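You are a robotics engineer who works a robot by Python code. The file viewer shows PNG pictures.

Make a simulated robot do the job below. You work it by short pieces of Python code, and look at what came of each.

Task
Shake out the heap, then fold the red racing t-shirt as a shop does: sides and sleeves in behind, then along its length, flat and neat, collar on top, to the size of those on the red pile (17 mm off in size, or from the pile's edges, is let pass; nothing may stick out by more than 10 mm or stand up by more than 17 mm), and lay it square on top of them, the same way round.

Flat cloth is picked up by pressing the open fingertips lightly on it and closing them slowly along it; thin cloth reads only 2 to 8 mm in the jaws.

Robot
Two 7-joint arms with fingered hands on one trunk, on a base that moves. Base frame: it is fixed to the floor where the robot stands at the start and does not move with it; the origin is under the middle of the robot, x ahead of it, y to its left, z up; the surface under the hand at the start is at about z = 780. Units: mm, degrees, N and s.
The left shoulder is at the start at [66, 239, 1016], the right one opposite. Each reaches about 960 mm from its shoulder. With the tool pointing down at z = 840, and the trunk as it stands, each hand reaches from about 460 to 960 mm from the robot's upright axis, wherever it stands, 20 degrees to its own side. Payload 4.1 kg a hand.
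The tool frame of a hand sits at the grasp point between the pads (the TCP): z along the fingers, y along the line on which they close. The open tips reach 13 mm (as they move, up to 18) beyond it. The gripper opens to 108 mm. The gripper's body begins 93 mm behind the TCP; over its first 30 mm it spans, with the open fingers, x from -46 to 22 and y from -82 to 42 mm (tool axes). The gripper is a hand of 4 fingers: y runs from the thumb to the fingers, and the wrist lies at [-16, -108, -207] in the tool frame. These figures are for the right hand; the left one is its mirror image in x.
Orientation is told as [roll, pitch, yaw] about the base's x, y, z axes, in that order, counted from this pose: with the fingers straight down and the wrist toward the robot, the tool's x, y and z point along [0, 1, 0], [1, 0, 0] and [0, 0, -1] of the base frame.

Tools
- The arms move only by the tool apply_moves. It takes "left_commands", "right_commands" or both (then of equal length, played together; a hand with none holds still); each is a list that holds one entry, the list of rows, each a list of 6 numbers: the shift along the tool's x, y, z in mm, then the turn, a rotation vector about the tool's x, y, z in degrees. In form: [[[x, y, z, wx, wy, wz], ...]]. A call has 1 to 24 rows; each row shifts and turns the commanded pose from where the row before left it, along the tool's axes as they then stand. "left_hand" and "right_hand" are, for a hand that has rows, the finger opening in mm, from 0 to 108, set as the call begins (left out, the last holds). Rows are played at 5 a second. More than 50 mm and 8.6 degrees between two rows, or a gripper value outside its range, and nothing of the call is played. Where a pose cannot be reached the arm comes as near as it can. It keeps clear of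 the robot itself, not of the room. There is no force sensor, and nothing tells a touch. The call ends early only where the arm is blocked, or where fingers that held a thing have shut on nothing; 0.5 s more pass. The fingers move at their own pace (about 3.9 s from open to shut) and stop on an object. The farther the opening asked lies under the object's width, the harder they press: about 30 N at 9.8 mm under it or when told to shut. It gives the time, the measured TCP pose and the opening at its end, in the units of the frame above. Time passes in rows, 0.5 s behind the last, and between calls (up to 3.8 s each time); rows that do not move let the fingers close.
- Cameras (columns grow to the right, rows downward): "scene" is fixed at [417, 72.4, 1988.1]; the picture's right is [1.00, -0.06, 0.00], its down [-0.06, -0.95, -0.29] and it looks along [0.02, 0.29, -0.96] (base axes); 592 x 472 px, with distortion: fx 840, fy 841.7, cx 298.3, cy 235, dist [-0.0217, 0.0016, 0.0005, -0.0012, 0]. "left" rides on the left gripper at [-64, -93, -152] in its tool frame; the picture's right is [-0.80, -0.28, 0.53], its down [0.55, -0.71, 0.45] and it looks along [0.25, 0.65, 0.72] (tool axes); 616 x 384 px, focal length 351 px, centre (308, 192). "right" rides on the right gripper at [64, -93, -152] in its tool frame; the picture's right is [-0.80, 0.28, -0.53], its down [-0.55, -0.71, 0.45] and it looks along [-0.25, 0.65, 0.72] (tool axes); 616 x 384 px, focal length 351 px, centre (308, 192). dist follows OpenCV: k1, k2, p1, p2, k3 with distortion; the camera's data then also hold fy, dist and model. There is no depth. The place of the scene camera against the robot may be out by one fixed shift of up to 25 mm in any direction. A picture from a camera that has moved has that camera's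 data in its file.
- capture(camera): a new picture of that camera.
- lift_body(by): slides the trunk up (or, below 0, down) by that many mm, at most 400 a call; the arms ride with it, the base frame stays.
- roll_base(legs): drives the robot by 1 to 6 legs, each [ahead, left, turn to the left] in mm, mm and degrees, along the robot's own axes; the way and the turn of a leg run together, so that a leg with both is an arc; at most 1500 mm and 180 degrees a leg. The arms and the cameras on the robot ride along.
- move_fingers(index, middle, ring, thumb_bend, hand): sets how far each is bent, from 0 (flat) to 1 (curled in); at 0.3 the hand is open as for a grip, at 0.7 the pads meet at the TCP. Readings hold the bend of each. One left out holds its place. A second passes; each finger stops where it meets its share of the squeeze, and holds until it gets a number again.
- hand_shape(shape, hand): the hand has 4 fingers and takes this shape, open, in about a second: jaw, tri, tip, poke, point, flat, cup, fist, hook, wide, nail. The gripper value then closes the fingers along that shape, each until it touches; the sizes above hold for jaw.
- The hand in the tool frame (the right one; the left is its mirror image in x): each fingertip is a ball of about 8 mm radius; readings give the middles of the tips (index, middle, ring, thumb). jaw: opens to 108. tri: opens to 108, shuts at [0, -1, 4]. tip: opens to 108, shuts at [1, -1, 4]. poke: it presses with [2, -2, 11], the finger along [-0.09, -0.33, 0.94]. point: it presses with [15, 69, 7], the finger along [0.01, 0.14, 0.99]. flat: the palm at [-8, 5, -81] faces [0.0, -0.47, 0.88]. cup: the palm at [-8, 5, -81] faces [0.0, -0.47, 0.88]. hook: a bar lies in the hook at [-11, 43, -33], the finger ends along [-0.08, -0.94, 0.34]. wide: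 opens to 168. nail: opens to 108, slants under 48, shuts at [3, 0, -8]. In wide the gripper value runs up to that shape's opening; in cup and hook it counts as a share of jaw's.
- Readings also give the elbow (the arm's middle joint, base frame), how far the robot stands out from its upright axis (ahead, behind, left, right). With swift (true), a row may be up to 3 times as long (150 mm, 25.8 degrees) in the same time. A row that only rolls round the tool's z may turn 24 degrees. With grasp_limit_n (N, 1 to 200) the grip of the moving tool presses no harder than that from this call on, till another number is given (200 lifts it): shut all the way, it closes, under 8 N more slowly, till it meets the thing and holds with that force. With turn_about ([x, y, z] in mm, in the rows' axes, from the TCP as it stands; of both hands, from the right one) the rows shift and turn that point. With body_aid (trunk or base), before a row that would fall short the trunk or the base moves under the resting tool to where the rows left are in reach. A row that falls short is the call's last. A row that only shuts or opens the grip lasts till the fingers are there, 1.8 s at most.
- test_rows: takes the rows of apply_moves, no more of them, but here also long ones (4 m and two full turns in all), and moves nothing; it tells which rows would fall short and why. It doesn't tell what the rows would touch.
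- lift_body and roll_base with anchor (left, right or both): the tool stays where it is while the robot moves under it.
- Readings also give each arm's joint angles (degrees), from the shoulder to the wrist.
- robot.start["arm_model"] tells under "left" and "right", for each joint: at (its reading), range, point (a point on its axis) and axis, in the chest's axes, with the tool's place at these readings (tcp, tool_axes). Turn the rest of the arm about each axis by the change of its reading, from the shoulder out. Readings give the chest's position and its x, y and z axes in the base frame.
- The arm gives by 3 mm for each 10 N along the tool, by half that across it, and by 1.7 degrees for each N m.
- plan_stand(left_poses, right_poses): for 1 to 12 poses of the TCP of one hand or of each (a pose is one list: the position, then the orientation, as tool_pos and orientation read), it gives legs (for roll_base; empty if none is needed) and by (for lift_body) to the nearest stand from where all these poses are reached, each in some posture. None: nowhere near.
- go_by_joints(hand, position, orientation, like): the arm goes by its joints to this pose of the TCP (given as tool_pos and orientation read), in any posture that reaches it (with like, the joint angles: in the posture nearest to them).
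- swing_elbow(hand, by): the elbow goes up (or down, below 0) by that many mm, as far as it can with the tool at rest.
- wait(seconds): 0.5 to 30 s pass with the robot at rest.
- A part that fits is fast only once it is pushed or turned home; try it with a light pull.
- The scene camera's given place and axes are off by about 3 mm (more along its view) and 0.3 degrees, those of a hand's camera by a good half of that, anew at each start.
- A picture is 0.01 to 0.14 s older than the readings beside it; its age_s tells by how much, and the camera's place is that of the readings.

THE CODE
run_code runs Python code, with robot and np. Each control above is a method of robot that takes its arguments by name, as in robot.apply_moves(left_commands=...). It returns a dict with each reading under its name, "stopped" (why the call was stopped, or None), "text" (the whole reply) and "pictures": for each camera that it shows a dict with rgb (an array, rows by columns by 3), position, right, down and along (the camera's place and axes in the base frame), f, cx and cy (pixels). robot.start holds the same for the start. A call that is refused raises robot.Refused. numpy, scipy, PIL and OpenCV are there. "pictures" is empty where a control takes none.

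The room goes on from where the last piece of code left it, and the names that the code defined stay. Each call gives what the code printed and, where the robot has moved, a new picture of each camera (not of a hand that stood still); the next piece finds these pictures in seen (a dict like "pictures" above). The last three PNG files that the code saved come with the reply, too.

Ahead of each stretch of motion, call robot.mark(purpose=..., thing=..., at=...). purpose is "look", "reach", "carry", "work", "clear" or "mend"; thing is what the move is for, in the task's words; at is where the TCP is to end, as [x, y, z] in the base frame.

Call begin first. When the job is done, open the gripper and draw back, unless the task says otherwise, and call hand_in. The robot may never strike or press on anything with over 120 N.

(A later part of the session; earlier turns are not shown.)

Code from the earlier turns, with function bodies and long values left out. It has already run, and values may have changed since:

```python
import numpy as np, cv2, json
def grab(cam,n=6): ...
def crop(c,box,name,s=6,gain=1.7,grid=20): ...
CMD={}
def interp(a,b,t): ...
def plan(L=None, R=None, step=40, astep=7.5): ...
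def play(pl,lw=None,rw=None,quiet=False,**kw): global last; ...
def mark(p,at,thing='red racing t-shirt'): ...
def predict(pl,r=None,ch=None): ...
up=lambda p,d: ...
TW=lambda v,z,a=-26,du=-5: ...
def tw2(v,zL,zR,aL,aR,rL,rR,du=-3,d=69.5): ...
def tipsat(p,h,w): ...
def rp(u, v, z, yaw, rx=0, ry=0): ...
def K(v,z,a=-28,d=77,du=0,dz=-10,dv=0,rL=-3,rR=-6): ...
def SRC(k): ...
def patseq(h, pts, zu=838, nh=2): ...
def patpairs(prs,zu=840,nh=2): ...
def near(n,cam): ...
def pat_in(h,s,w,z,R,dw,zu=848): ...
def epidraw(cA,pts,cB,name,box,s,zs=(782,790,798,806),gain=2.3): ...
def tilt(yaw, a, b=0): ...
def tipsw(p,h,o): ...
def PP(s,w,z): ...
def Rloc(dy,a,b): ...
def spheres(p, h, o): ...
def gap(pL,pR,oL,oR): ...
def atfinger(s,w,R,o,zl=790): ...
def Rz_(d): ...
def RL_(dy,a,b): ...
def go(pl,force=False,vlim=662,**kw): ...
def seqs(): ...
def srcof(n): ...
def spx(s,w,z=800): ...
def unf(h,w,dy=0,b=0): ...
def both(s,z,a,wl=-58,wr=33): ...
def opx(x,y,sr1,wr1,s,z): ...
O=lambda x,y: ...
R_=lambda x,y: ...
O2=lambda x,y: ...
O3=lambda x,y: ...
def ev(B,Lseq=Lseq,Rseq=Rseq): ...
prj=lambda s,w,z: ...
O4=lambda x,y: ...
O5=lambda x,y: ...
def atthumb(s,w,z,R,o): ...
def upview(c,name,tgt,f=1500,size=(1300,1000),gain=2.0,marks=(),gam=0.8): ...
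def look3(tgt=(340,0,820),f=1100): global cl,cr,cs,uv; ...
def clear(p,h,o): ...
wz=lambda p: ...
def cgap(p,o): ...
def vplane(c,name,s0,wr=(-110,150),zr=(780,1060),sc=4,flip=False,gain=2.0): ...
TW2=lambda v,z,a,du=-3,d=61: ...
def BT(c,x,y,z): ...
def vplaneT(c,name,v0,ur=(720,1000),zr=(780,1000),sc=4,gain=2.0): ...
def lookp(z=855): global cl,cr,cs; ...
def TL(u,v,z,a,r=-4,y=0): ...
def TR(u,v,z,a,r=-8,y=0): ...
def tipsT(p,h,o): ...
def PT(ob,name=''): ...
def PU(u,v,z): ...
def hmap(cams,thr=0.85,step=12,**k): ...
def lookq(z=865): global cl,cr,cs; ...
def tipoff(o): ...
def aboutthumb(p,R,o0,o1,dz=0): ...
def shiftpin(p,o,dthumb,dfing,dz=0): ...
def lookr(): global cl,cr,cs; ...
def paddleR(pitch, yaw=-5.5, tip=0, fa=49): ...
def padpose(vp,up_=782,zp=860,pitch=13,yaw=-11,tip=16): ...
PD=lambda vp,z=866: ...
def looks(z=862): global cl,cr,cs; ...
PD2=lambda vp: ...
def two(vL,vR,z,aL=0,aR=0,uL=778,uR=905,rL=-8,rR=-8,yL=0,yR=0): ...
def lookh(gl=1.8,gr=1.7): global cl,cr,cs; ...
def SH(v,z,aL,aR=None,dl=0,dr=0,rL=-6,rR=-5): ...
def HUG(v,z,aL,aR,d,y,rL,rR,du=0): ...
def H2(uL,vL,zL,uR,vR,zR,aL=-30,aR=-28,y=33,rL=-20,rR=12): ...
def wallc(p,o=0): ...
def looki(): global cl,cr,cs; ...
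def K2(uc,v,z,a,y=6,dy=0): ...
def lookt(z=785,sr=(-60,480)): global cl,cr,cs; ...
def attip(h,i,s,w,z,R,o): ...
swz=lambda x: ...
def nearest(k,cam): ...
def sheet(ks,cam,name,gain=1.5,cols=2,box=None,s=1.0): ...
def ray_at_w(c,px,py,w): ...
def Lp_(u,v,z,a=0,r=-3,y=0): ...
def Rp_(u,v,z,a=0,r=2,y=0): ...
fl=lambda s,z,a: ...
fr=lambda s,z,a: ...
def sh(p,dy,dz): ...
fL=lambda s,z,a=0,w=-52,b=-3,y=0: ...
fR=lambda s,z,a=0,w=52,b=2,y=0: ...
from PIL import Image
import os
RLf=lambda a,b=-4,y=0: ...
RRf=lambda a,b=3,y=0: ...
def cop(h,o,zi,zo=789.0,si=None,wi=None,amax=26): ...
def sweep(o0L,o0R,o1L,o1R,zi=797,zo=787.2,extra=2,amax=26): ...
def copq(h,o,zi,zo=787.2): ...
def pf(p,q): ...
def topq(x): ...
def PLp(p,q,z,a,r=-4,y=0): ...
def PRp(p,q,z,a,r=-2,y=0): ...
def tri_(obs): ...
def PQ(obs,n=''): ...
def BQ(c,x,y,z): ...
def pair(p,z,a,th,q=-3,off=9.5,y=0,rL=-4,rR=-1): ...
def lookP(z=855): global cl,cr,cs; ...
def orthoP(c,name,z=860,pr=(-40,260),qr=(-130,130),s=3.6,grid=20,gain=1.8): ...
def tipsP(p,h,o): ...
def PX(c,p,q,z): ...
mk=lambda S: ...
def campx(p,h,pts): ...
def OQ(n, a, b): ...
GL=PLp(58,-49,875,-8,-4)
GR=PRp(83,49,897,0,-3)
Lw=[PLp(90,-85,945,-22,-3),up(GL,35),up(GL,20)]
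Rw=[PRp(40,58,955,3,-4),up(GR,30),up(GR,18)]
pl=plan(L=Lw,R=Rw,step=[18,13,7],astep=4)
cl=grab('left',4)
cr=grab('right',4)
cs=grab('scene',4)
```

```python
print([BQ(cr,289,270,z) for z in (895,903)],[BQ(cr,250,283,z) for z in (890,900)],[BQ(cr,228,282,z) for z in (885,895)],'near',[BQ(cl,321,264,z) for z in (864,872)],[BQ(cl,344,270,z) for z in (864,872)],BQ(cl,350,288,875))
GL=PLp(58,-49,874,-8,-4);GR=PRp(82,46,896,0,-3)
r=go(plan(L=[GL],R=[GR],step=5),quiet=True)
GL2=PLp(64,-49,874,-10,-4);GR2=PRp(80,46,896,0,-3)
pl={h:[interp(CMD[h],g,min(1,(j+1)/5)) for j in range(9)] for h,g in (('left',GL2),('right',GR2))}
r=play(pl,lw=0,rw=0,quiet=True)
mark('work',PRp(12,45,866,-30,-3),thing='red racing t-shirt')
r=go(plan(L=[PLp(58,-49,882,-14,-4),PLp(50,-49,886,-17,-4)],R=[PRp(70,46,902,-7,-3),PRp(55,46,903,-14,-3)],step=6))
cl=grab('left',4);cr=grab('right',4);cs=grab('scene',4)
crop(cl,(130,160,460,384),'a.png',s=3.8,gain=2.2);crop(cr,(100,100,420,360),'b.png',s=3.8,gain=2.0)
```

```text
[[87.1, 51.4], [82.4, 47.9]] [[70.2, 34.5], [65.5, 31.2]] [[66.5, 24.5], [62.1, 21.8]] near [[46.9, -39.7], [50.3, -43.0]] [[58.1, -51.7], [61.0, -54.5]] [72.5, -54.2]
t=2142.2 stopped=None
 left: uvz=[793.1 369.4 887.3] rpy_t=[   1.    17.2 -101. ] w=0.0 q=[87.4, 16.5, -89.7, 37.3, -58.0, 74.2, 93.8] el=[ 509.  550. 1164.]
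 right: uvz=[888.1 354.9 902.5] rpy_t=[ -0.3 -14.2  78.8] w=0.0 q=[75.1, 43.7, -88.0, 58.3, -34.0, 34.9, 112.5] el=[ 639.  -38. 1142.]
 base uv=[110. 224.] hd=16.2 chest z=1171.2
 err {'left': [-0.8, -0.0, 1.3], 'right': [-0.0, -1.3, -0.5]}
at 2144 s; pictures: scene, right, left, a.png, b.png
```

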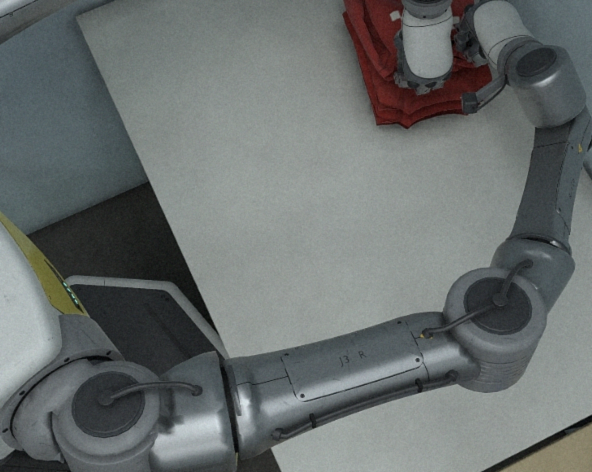

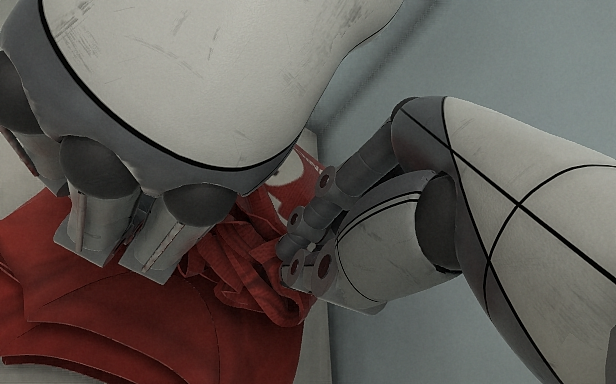

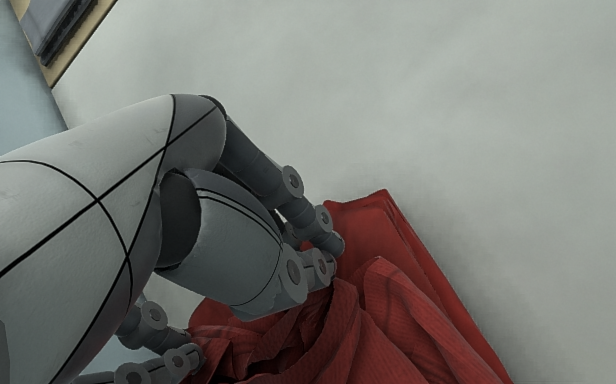

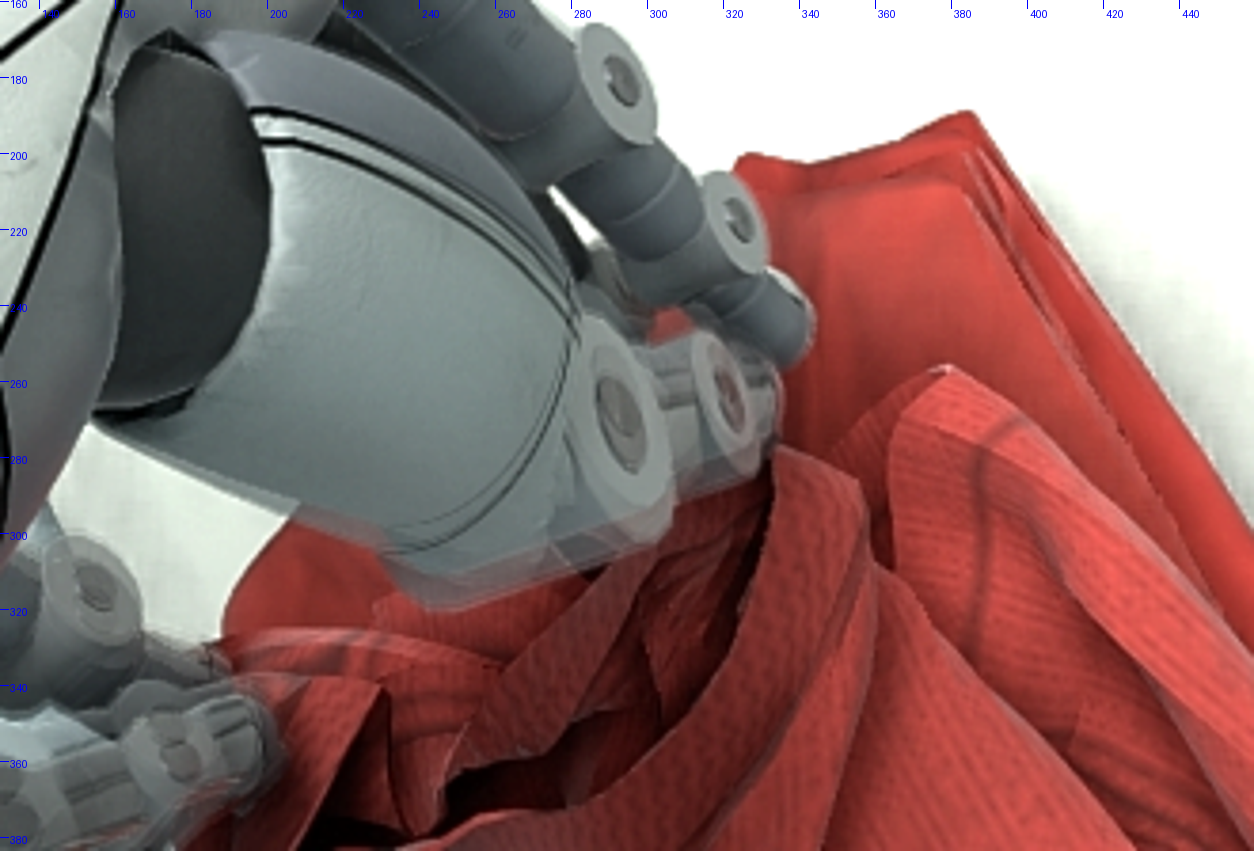

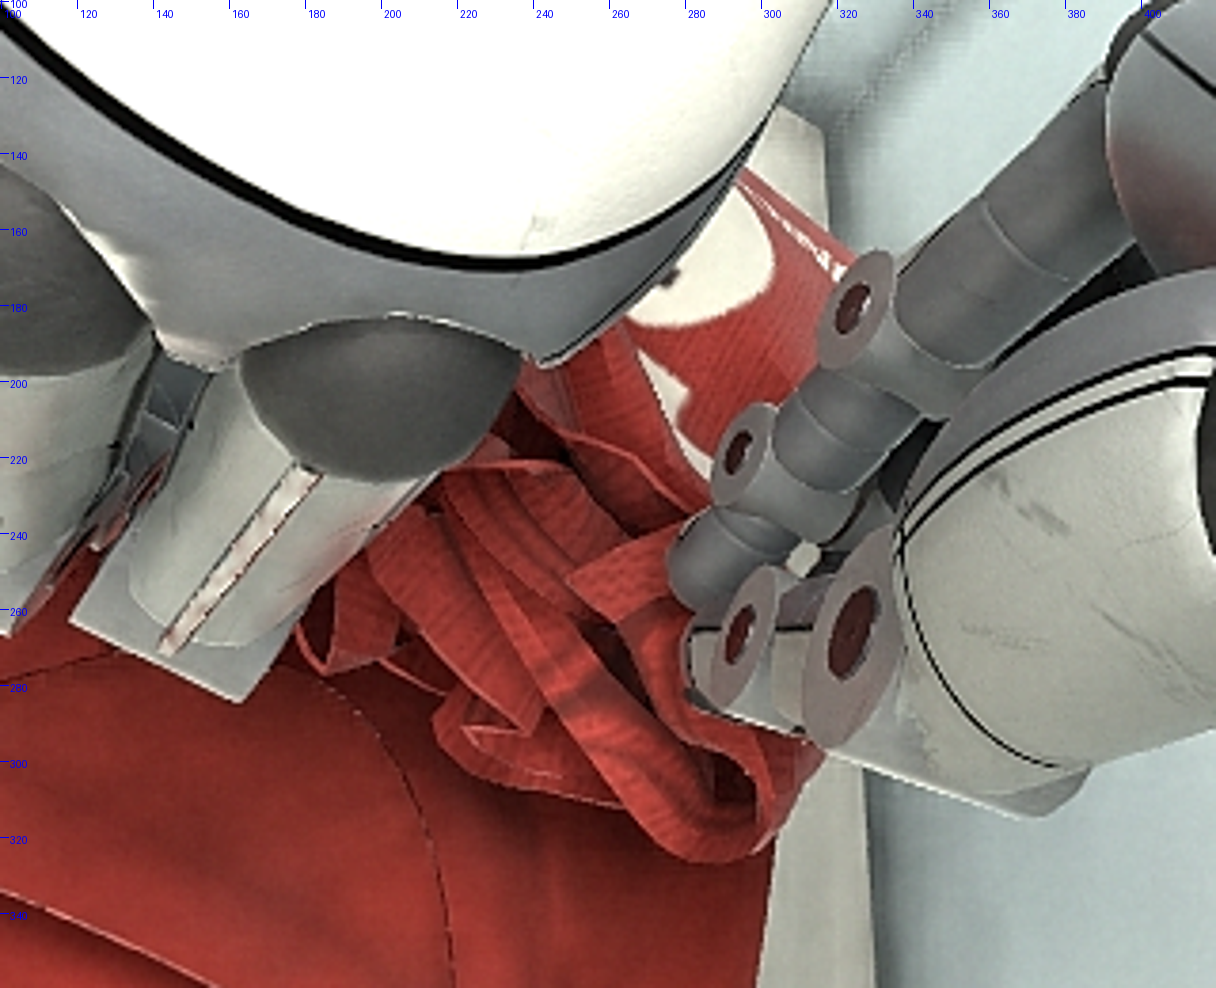

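```python
fs=sorted([f for f in os.listdir('pics') if f.endswith('.png')],key=lambda f:int(f.split('_')[0]))
fs=[f for f in os.listdir('pics') if f.endswith('.png')];fs.sort(key=lambda f:os.path.getmtime('pics/'+f));print(fs[-45:-14])
trip=[f for f in fs[-45:] if f.endswith('left.png') and os.path.exists('pics/'+f.replace('left','right'))];print(trip)
ims=[]
for f in trip[-4:-1]:
    a=np.array(Image.open('pics/'+f).convert('RGB'))[170:384,220:440];b_=np.array(Image.open('pics/'+f.replace('left','right')).convert('RGB'))[150:364,180:400]
    ims.append(np.hstack([a,b_]))
Image.fromarray(np.clip(np.vstack(ims)*2.1,0,255).astype(np.uint8)).resize((1100,int(214*len(ims)*2.5)),Image.LANCZOS).save('a.png')
```

```text
['6356_scene.png', '1961_scene.png', '4964_left.png', '4668_scene.png', '2372_scene.png', '733_scene.png', '3705_right.png', '911_left.png', '4271_right.png', '488_right.png', '3834_right.png', '5429_scene.png', '5036_scene.png', '1080_scene.png', '4416_right.png', '3638_right.png', '2074_scene.png', '4510_scene.png', '930_scene.png', '6051_right.png', '3044_right.png', '2814_right.png', '5597_scene.png', '871_left.png', '1427_scene.png', '3197_right.png', '4534_left.png', '1191_left.png', '3625_right.png', '084_left.png', '1083_left.png']
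['4964_left.png', '1191_left.png', '6042_left.png']
at 2144 s; pictures: a.png
```

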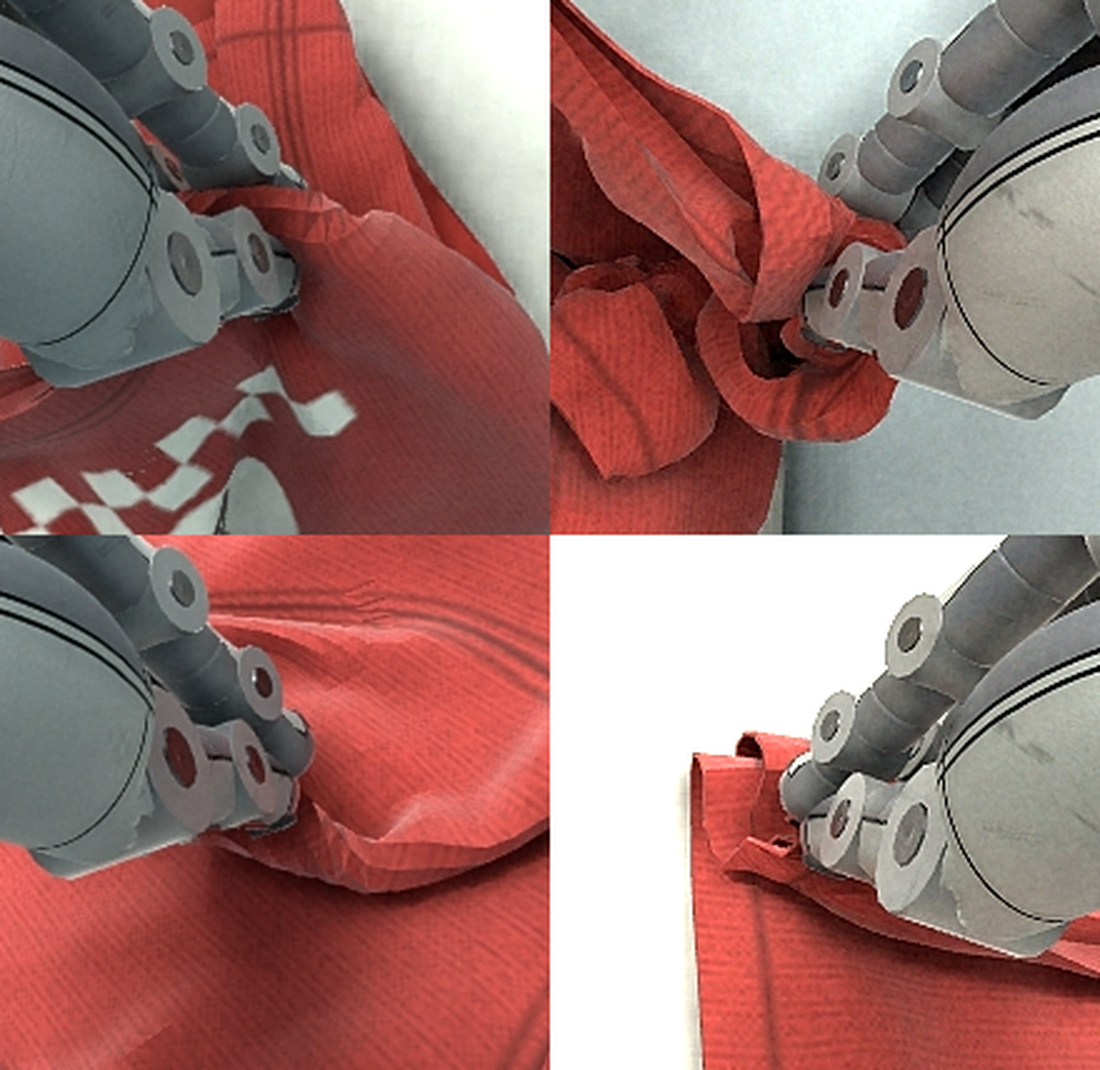

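```python
fs=sorted([f for f in os.listdir('pics') if f.endswith('left.png')],key=lambda f:int(f.split('_')[0]))
trip=[f for f in fs if os.path.exists('pics/'+f.replace('left','right'))][-7:];print(trip)
ims=[]
for f in trip[-5:-2]:
    a=np.array(Image.open('pics/'+f).convert('RGB'))[190:350,230:430];b_=np.array(Image.open('pics/'+f.replace('left','right')).convert('RGB'))[180:340,190:390]
    ims.append(np.hstack([a,b_]))
Image.fromarray(np.clip(np.vstack(ims)*2.1,0,255).astype(np.uint8)).resize((1120,int(160*len(ims)*2.8)),Image.LANCZOS).save('a.png')
```

```text
['6398_left.png', '6415_left.png', '6432_left.png', '6434_left.png', '6451_left.png', '6466_left.png', '6484_left.png']
at 2144 s; pictures: a.png
```

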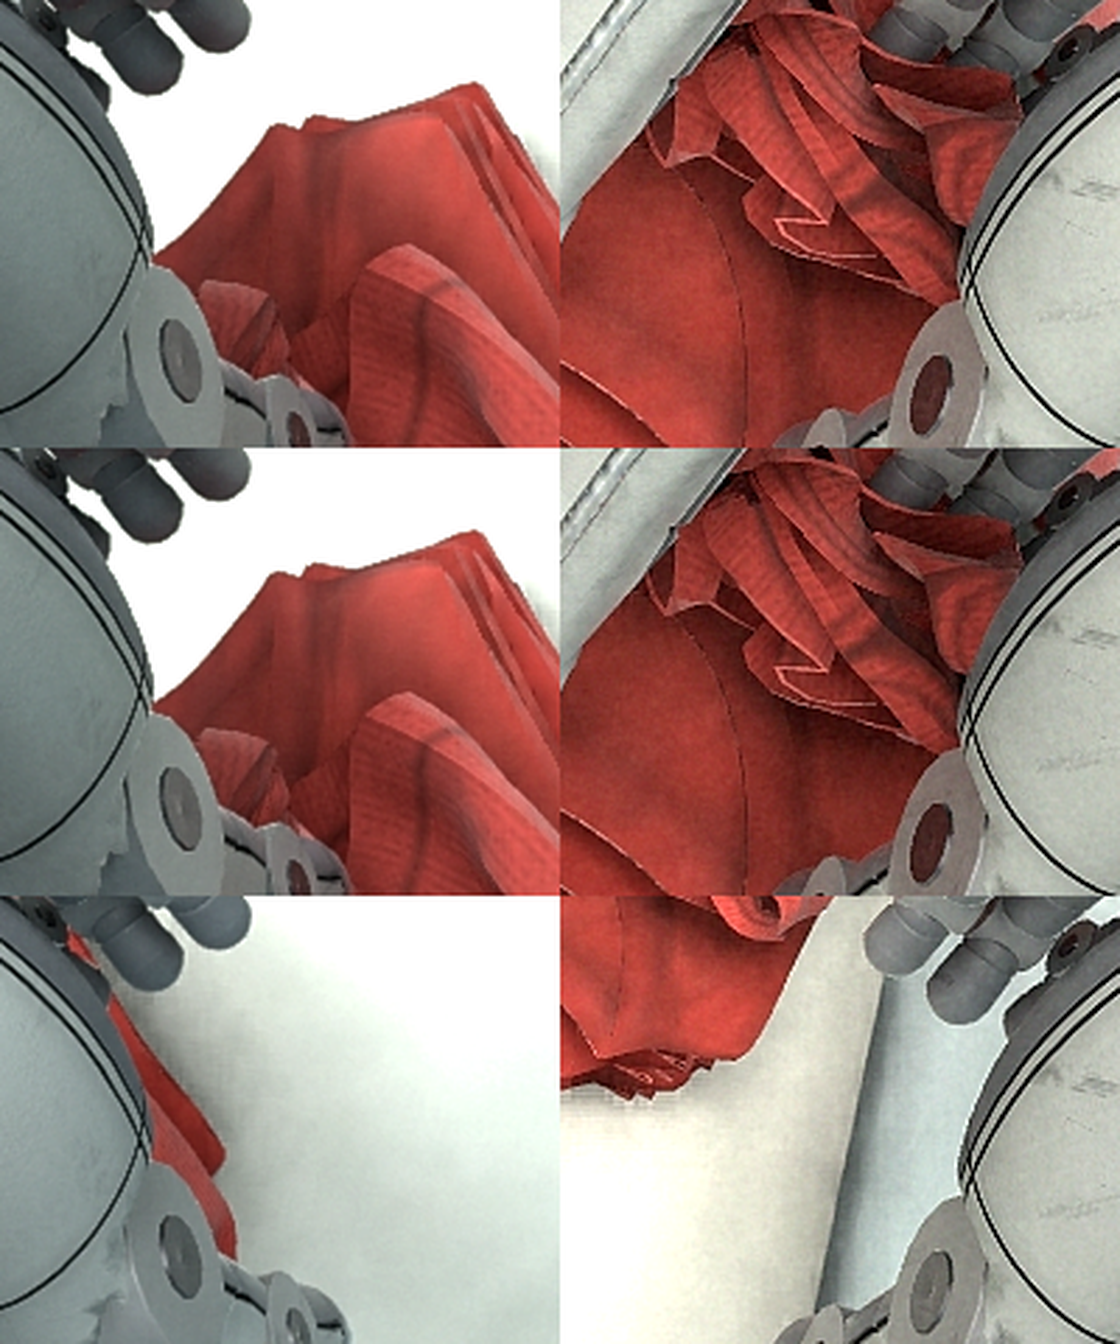

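```python
GL=PLp(62,-38,868,-3,-8);GR=PRp(72,52,876,0,-1)
print(tipsP(GL,'left',40),tipsP(GR,'right',40),gap(GL,GR,40,40))
Lw=[PLp(54,-46,902,-10,-6),up(GL,40)];Rw=[PRp(60,50,920,-7,-2),up(GR,44)]
pl=plan(L=Lw,R=Rw,step=[7,4],astep=3);pl={h:pl[h]+[pl[h][-1]]*2 for h in pl};print(min(gap(a,b,40,40)[0] for a,b in zip(pl['left'],pl['right'])))
mark('mend',GR,thing='red racing t-shirt')
r=go(pl,lw=40,rw=40)
cl=grab('left',4);cr=grab('right',4);cs=grab('scene',4)
crop(cl,(150,180,460,384),'a.png',s=4,gain=2.2,grid=10);crop(cr,(130,140,400,360),'b.png',s=4.4,gain=2.0,grid=10)
```

```text
[[35, -46, 861], [34, -27, 863], [34, -10, 869], [90, -36, 868]] [[100, 43, 872], [100, 62, 872], [100, 80, 877], [44, 54, 873]] (28, 28, 29)
22
t=2146.7 stopped=None
 left: uvz=[806.3 380.4 909.3] rpy_t=[   7.2    4.4 -100.7] w=39.6 q=[83.1, 22.0, -82.1, 39.9, -52.3, 71.8, 85.4] el=[ 498.  592. 1150.]
 right: uvz=[898.  371.3 920.6] rpy_t=[-1.1 -0.1 79.1] w=37.4 q=[86.3, 36.0, -99.8, 46.5, -37.7, 45.6, 123.1] el=[ 647.   32. 1191.]
 base uv=[110. 224.] hd=16.2 chest z=1171.1
 err {'left': [-0.7, 1.2, 1.3], 'right': [0.7, -0.5, 0.6]}
at 2147 s; pictures: scene, right, left, a.png, b.png
```

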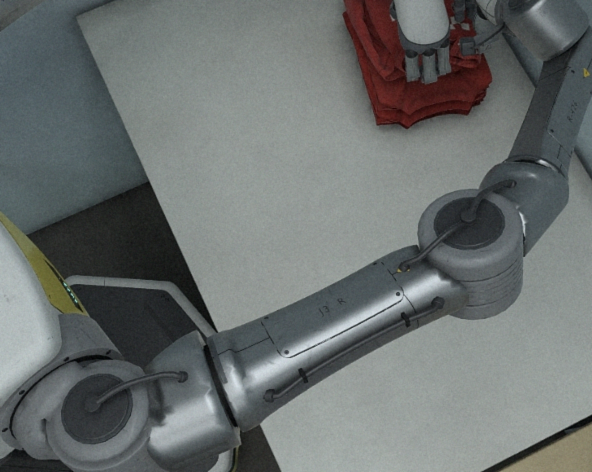

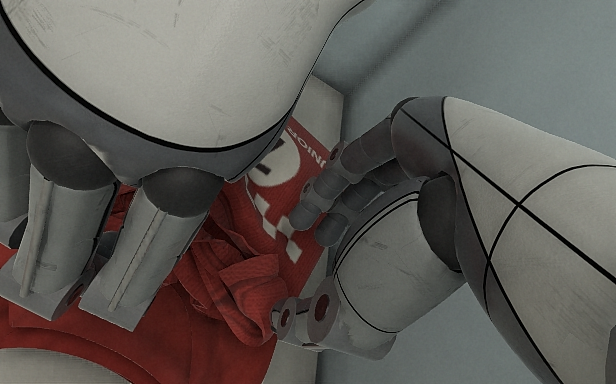

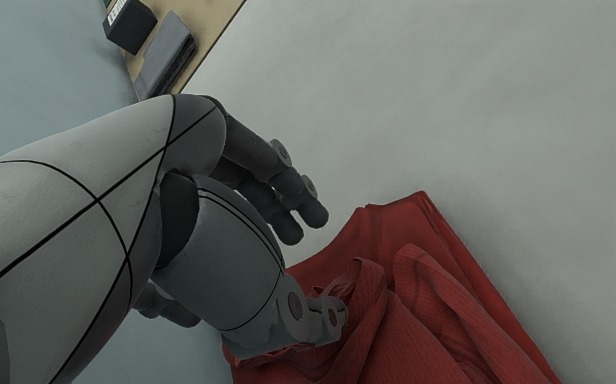

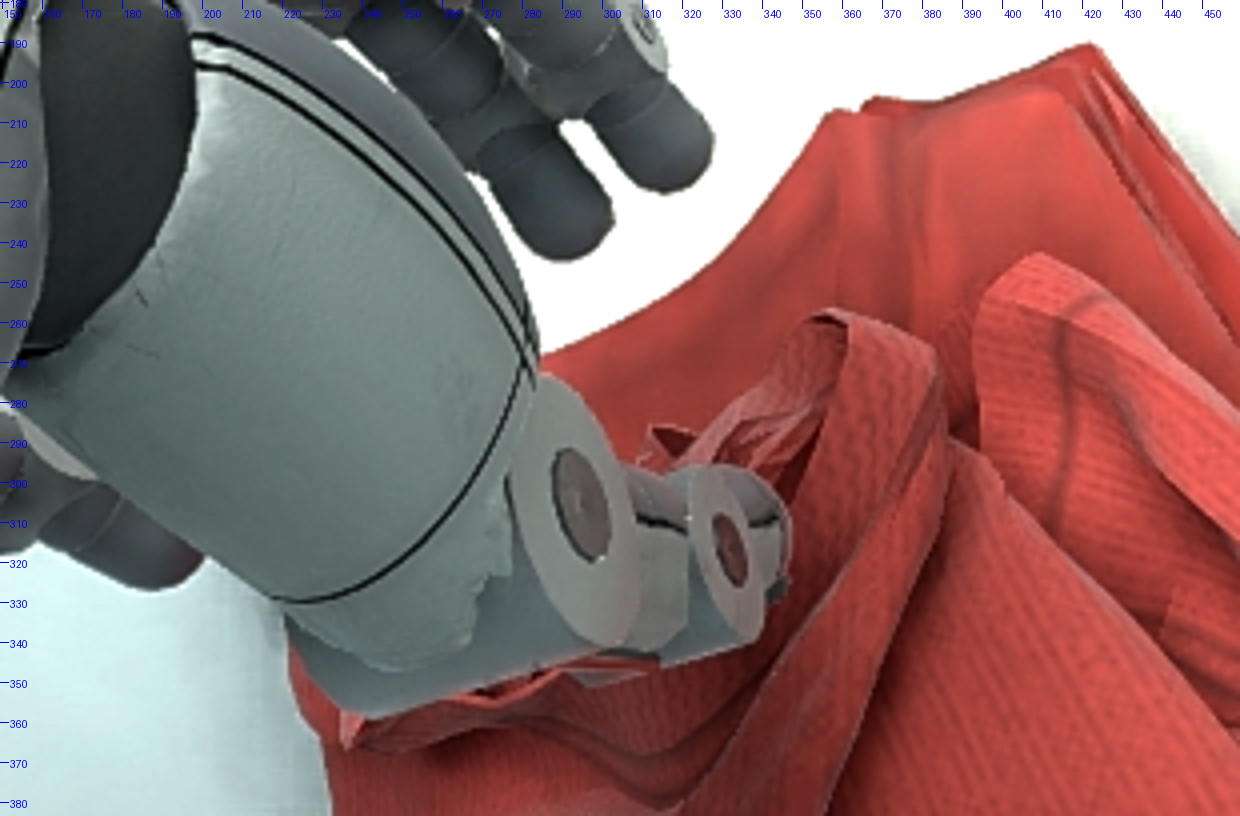

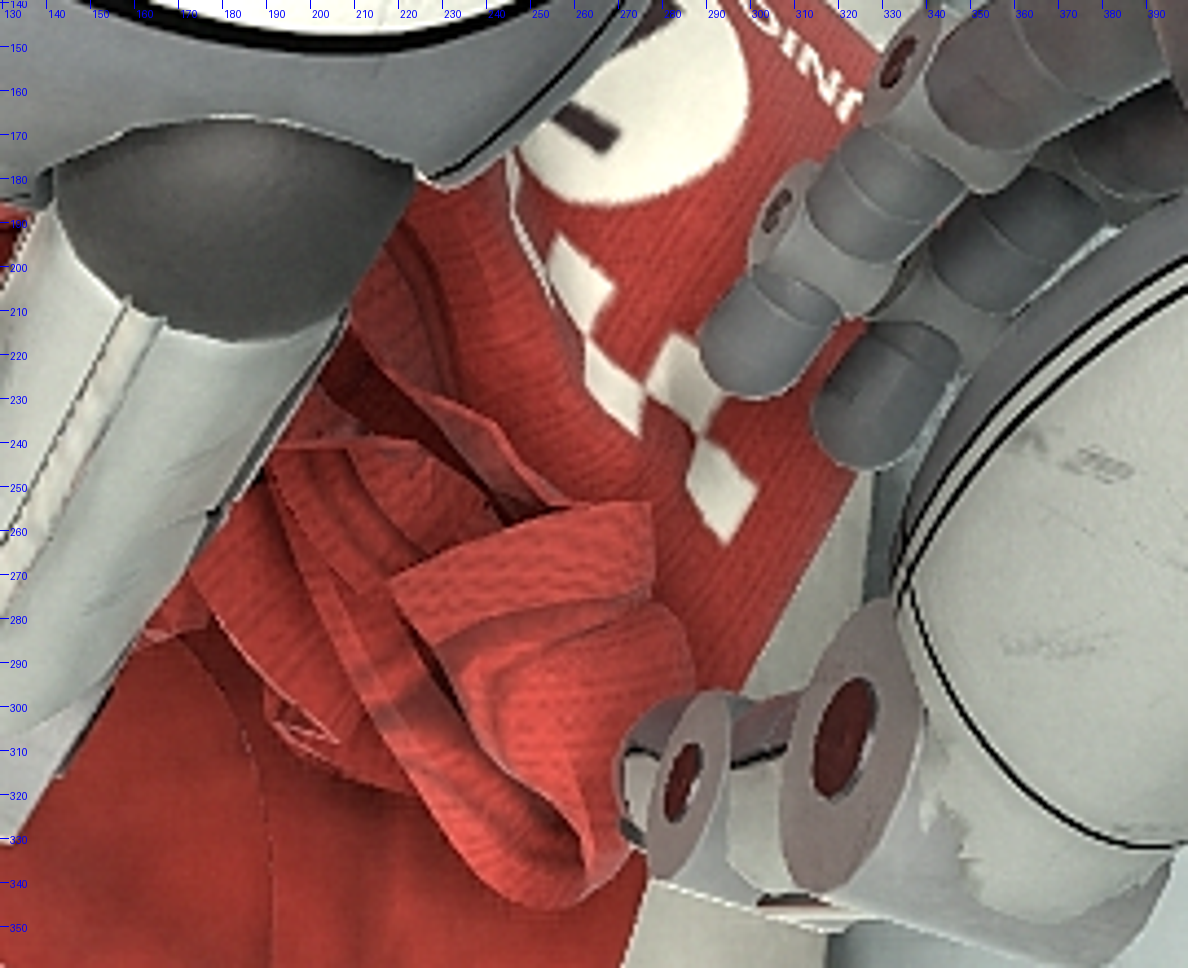

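```python
for n,p in [('tip',(217,270)),('seam',(240,310)),('corner',(262,338)),('sleeve edge',(222,310)),('kink',(277,255)),('bulge',(265,300))]: print(n,[BQ(cr,*p,z) for z in (875,885,895)])
for n,p in [('near tip',(360,258)),('band base',(383,268)),('sh',(392,290)),('hem loop',(408,243)),('flap end',(394,290))]: print(n,[BQ(cl,*p,z) for z in (855,865,875)])
for q in (36,40):
  for lq,lz in [(-38,908),(-52,908),(-60,912)]:
    print(q,lq,gap(PLp(62,lq,lz,-3,-8),PRp(48,q,877,0,1),40,32),gap(PLp(62,lq,lz,-3,-8),PRp(64,q,877,0,1),40,0))
```

```text
tip [[65.0, 22.3], [60.5, 20.4], [56.1, 18.5]]
seam [[51.2, 45.1], [47.5, 42.1], [43.7, 39.0]]
corner [[43.3, 64.1], [40.0, 60.1], [36.7, 56.1]]
sleeve edge [[46.2, 35.5], [42.8, 32.9], [39.3, 30.3]]
kink [[94.9, 53.2], [89.0, 49.7], [83.0, 46.2]]
bulge [[63.9, 57.1], [59.5, 53.5], [55.2, 49.8]]
near tip [[49.7, -42.4], [54.4, -46.3], [59.0, -50.3]]
band base [[64.0, -53.3], [67.9, -56.7], [71.8, -60.1]]
sh [[78.5, -51.9], [81.7, -55.3], [84.9, -58.8]]
hem loop [[59.5, -75.0], [63.6, -77.4], [67.8, -79.7]]
flap end [[79.1, -53.0], [82.3, -56.4], [85.5, -59.8]]
36 -38 (17, 20, 29) (16, 20, 29)
36 -52 (31, 20, 29) (26, 20, 33)
36 -60 (39, 19, 29) (26, 20, 33)
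40 -38 (21, 20, 29) (20, 20, 29)
40 -52 (35, 20, 29) (26, 20, 33)
40 -60 (41, 19, 33) (26, 20, 33)
at 2147 s; pictures: none, as the robot has not moved
```

```python
GL=PLp(57,-43,867,-3,-8);GR=PRp(48,38,878,-3,1)
print(tipsP(GL,'left',40),tipsP(GR,'right',37),gap(GL,GR,40,37))
r=go(plan(L=[up(GL,22),GL],R=[up(GR,24),GR],step=[9,5]),quiet=True)
GL2=PLp(75,-43,867,-8,-8);GR2=PRp(64,38,877,-8,1)
pl={h:[interp(CMD[h],g,min(1,(j+1)/6)) for j in range(12)] for h,g in (('left',GL2),('right',GR2))}
r=play(pl,lw=0,rw=0)
cl0=grab('left',1);cr0=grab('right',1)
mark('work',PRp(22,54,868,-30,-1),thing='red racing t-shirt')
r=go(plan(L=[PLp(70,-44,878,-11,-7),PLp(60,-45,884,-15,-6)],R=[PRp(60,41,888,-11,0),PRp(53,45,892,-15,-1)],step=6))
cl=grab('left',3);cr=grab('right',3);cs=grab('scene',4)
crop(cl,(130,160,460,384),'a.png',s=3.8,gain=2.2);crop(cr,(100,100,420,360),'b.png',s=3.8,gain=2.0)
```

```text
[[30, -51, 860], [29, -32, 862], [29, -15, 868], [85, -41, 867]] [[74, 29, 876], [75, 48, 875], [74, 66, 878], [21, 40, 874]] (23, 28, 27)
t=2152.1 stopped=None
 left: uvz=[804.3 393.3 868.3] rpy_t=[   6.6    9.1 -100.6] w=0.0 q=[81.7, 20.9, -85.0, 38.8, -55.3, 69.8, 85.1] el=[ 497.  587. 1137.]
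 right: uvz=[881.6 365.7 877.4] rpy_t=[ 2.7 -7.6 79. ] w=0.0 q=[77.7, 38.6, -93.1, 51.3, -34.4, 40.4, 116.3] el=[ 643.   -2. 1144.]
 base uv=[110. 224.] hd=16.2 chest z=1171.1
 err {'left': [-0.3, 0.5, 1.3], 'right': [-0.4, -0.9, 0.4]}
t=2155.6 stopped=None
 left: uvz=[799.8 379.7 885.4] rpy_t=[   3.    15.8 -100.6] w=0.0 q=[86.3, 18.0, -88.6, 37.8, -57.9, 72.8, 91.7] el=[ 507.  561. 1160.]
 right: uvz=[886.  353.2 892.5] rpy_t=[  2.  -14.8  78.7] w=0.0 q=[73.4, 42.9, -86.7, 56.4, -32.3, 37.0, 110.6] el=[ 637.  -37. 1130.]
 base uv=[110. 224.] hd=16.2 chest z=1171.2
 err {'left': [0.0, 1.3, 1.4], 'right': [-0.8, -1.2, 0.5]}
at 2161 s; pictures: scene, right, left, a.png, b.png
```

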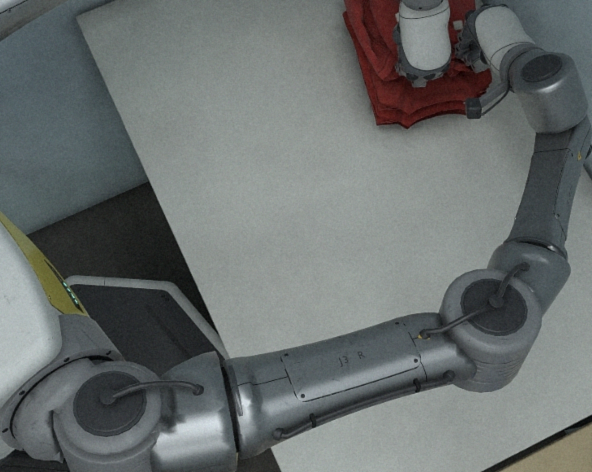

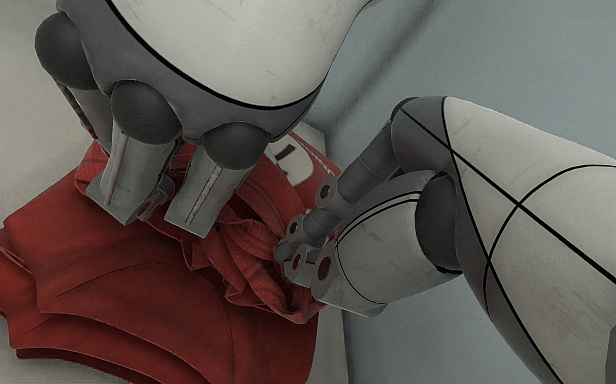

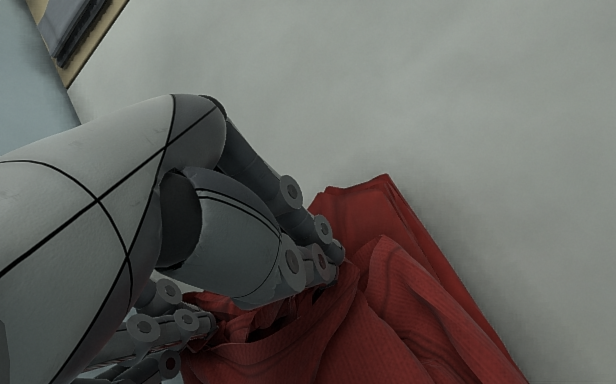

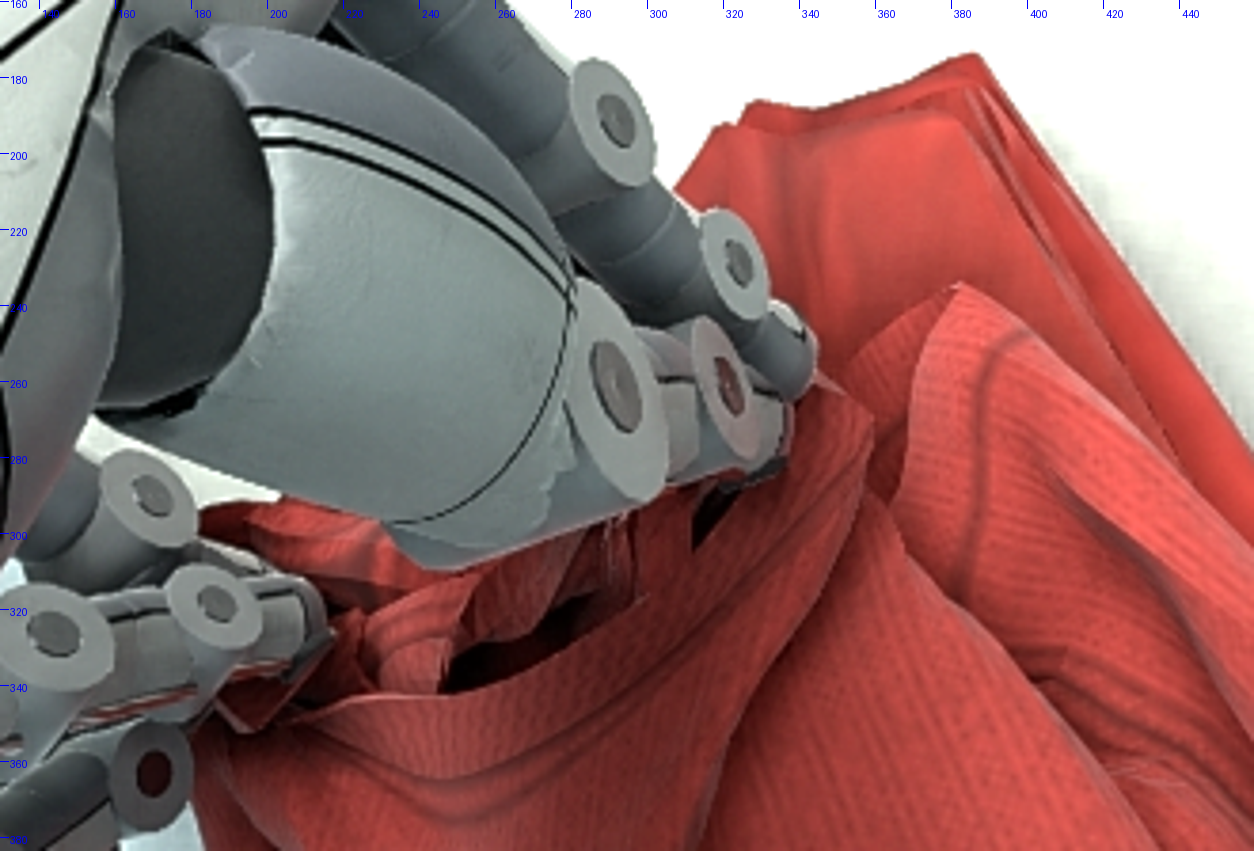

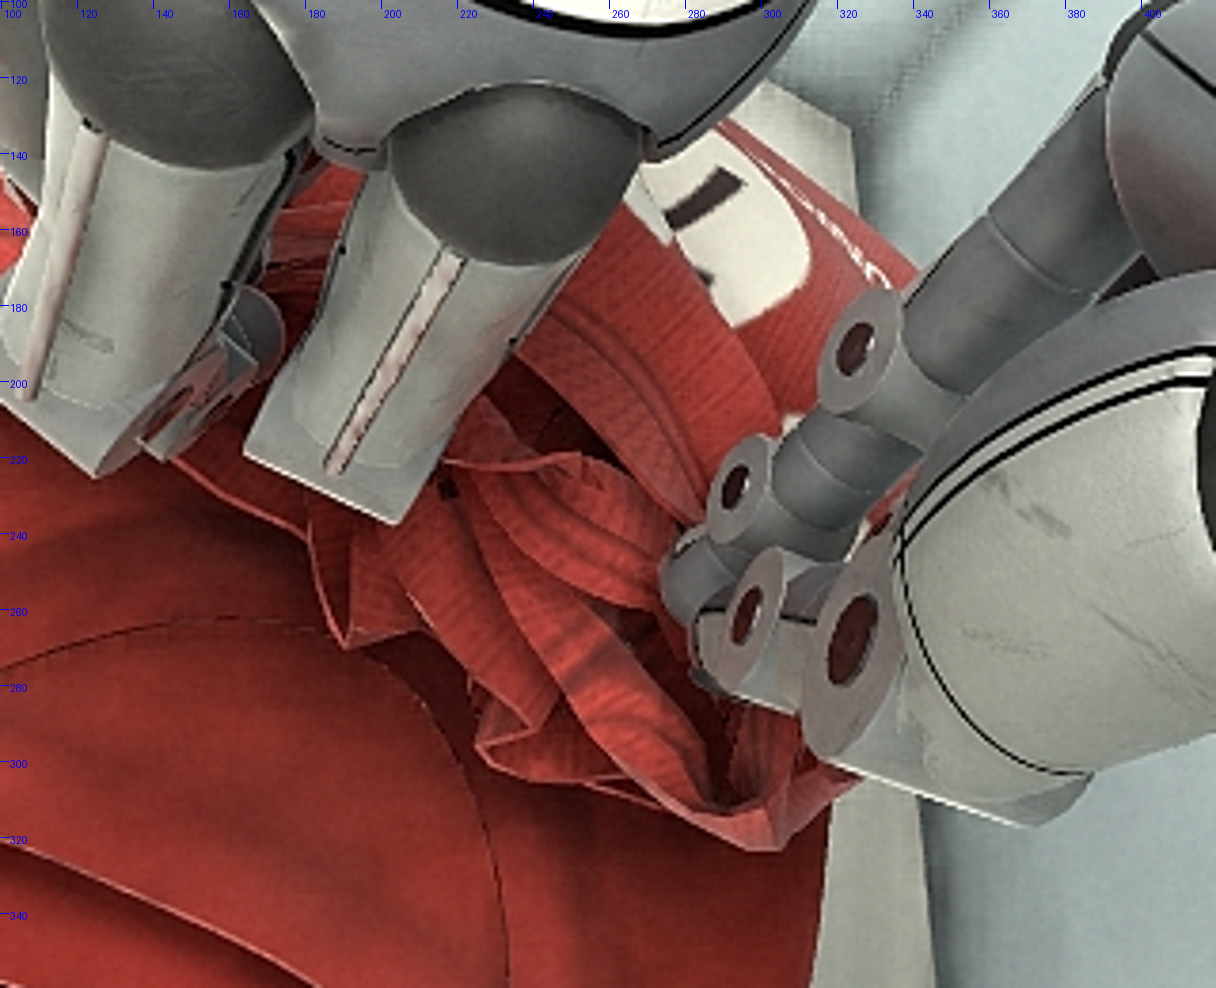

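```python
def side(c0,c1,box,name,s=3.2,g=2.1):
    x0,y0,x1,y1=box;im=np.hstack([c0['rgb'][y0:y1,x0:x1],c1['rgb'][y0:y1,x0:x1]])
    Image.fromarray(np.clip(im*g,0,255).astype(np.uint8)).resize((int(im.shape[1]*s),int(im.shape[0]*s)),Image.LANCZOS).save(name)
side(cl0,cl,(230,200,440,384),'a.png');side(cr0,cr,(160,170,370,340),'b.png')
```

```text
at 2161 s; pictures: a.png, b.png
```

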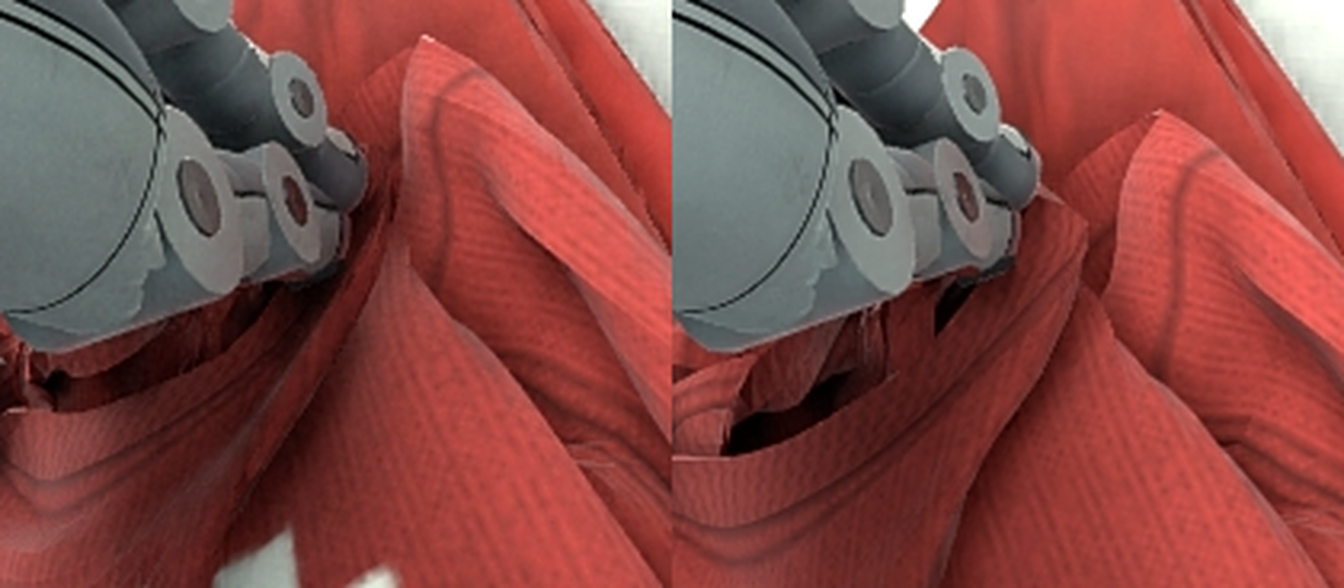

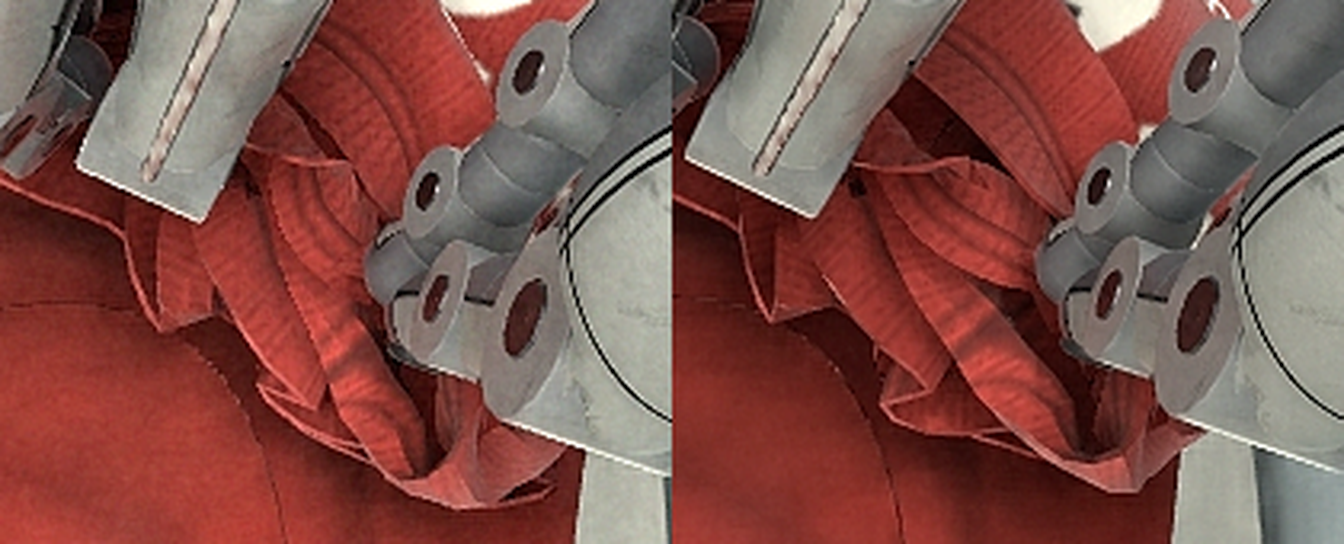

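```python
cl0,cr0=cl,cr
r=go(plan(L=[PLp(41,-47,885,-19,-6)],R=[PRp(38,48,889,-19,-1)],step=5))
cl=grab('left',3);cr=grab('right',3);cs=grab('scene',4)
side(cl0,cl,(200,200,440,384),'a.png',2.8);side(cr0,cr,(140,130,380,340),'b.png',2.8);orthoP(cs,'c.png',z=870);
```

```text
t=2161.9 stopped=None
 left: uvz=[793.4 360.5 886.3] rpy_t=[   2.3   19.5 -100.8] w=0.0 q=[88.2, 16.1, -90.5, 39.2, -59.9, 72.3, 96.1] el=[ 511.  546. 1169.]
 right: uvz=[886.5 337.9 889.3] rpy_t=[  3.  -19.1  78.6] w=0.0 q=[68.9, 44.5, -81.9, 57.7, -29.7, 37.2, 105.2] el=[ 630.  -57. 1111.]
 base uv=[110. 224.] hd=16.2 chest z=1171.2
 err {'left': [-0.8, 0.3, 1.3], 'right': [-0.3, -1.2, 0.3]}
at 2162 s; pictures: scene, right, left, a.png, b.png, c.png
```

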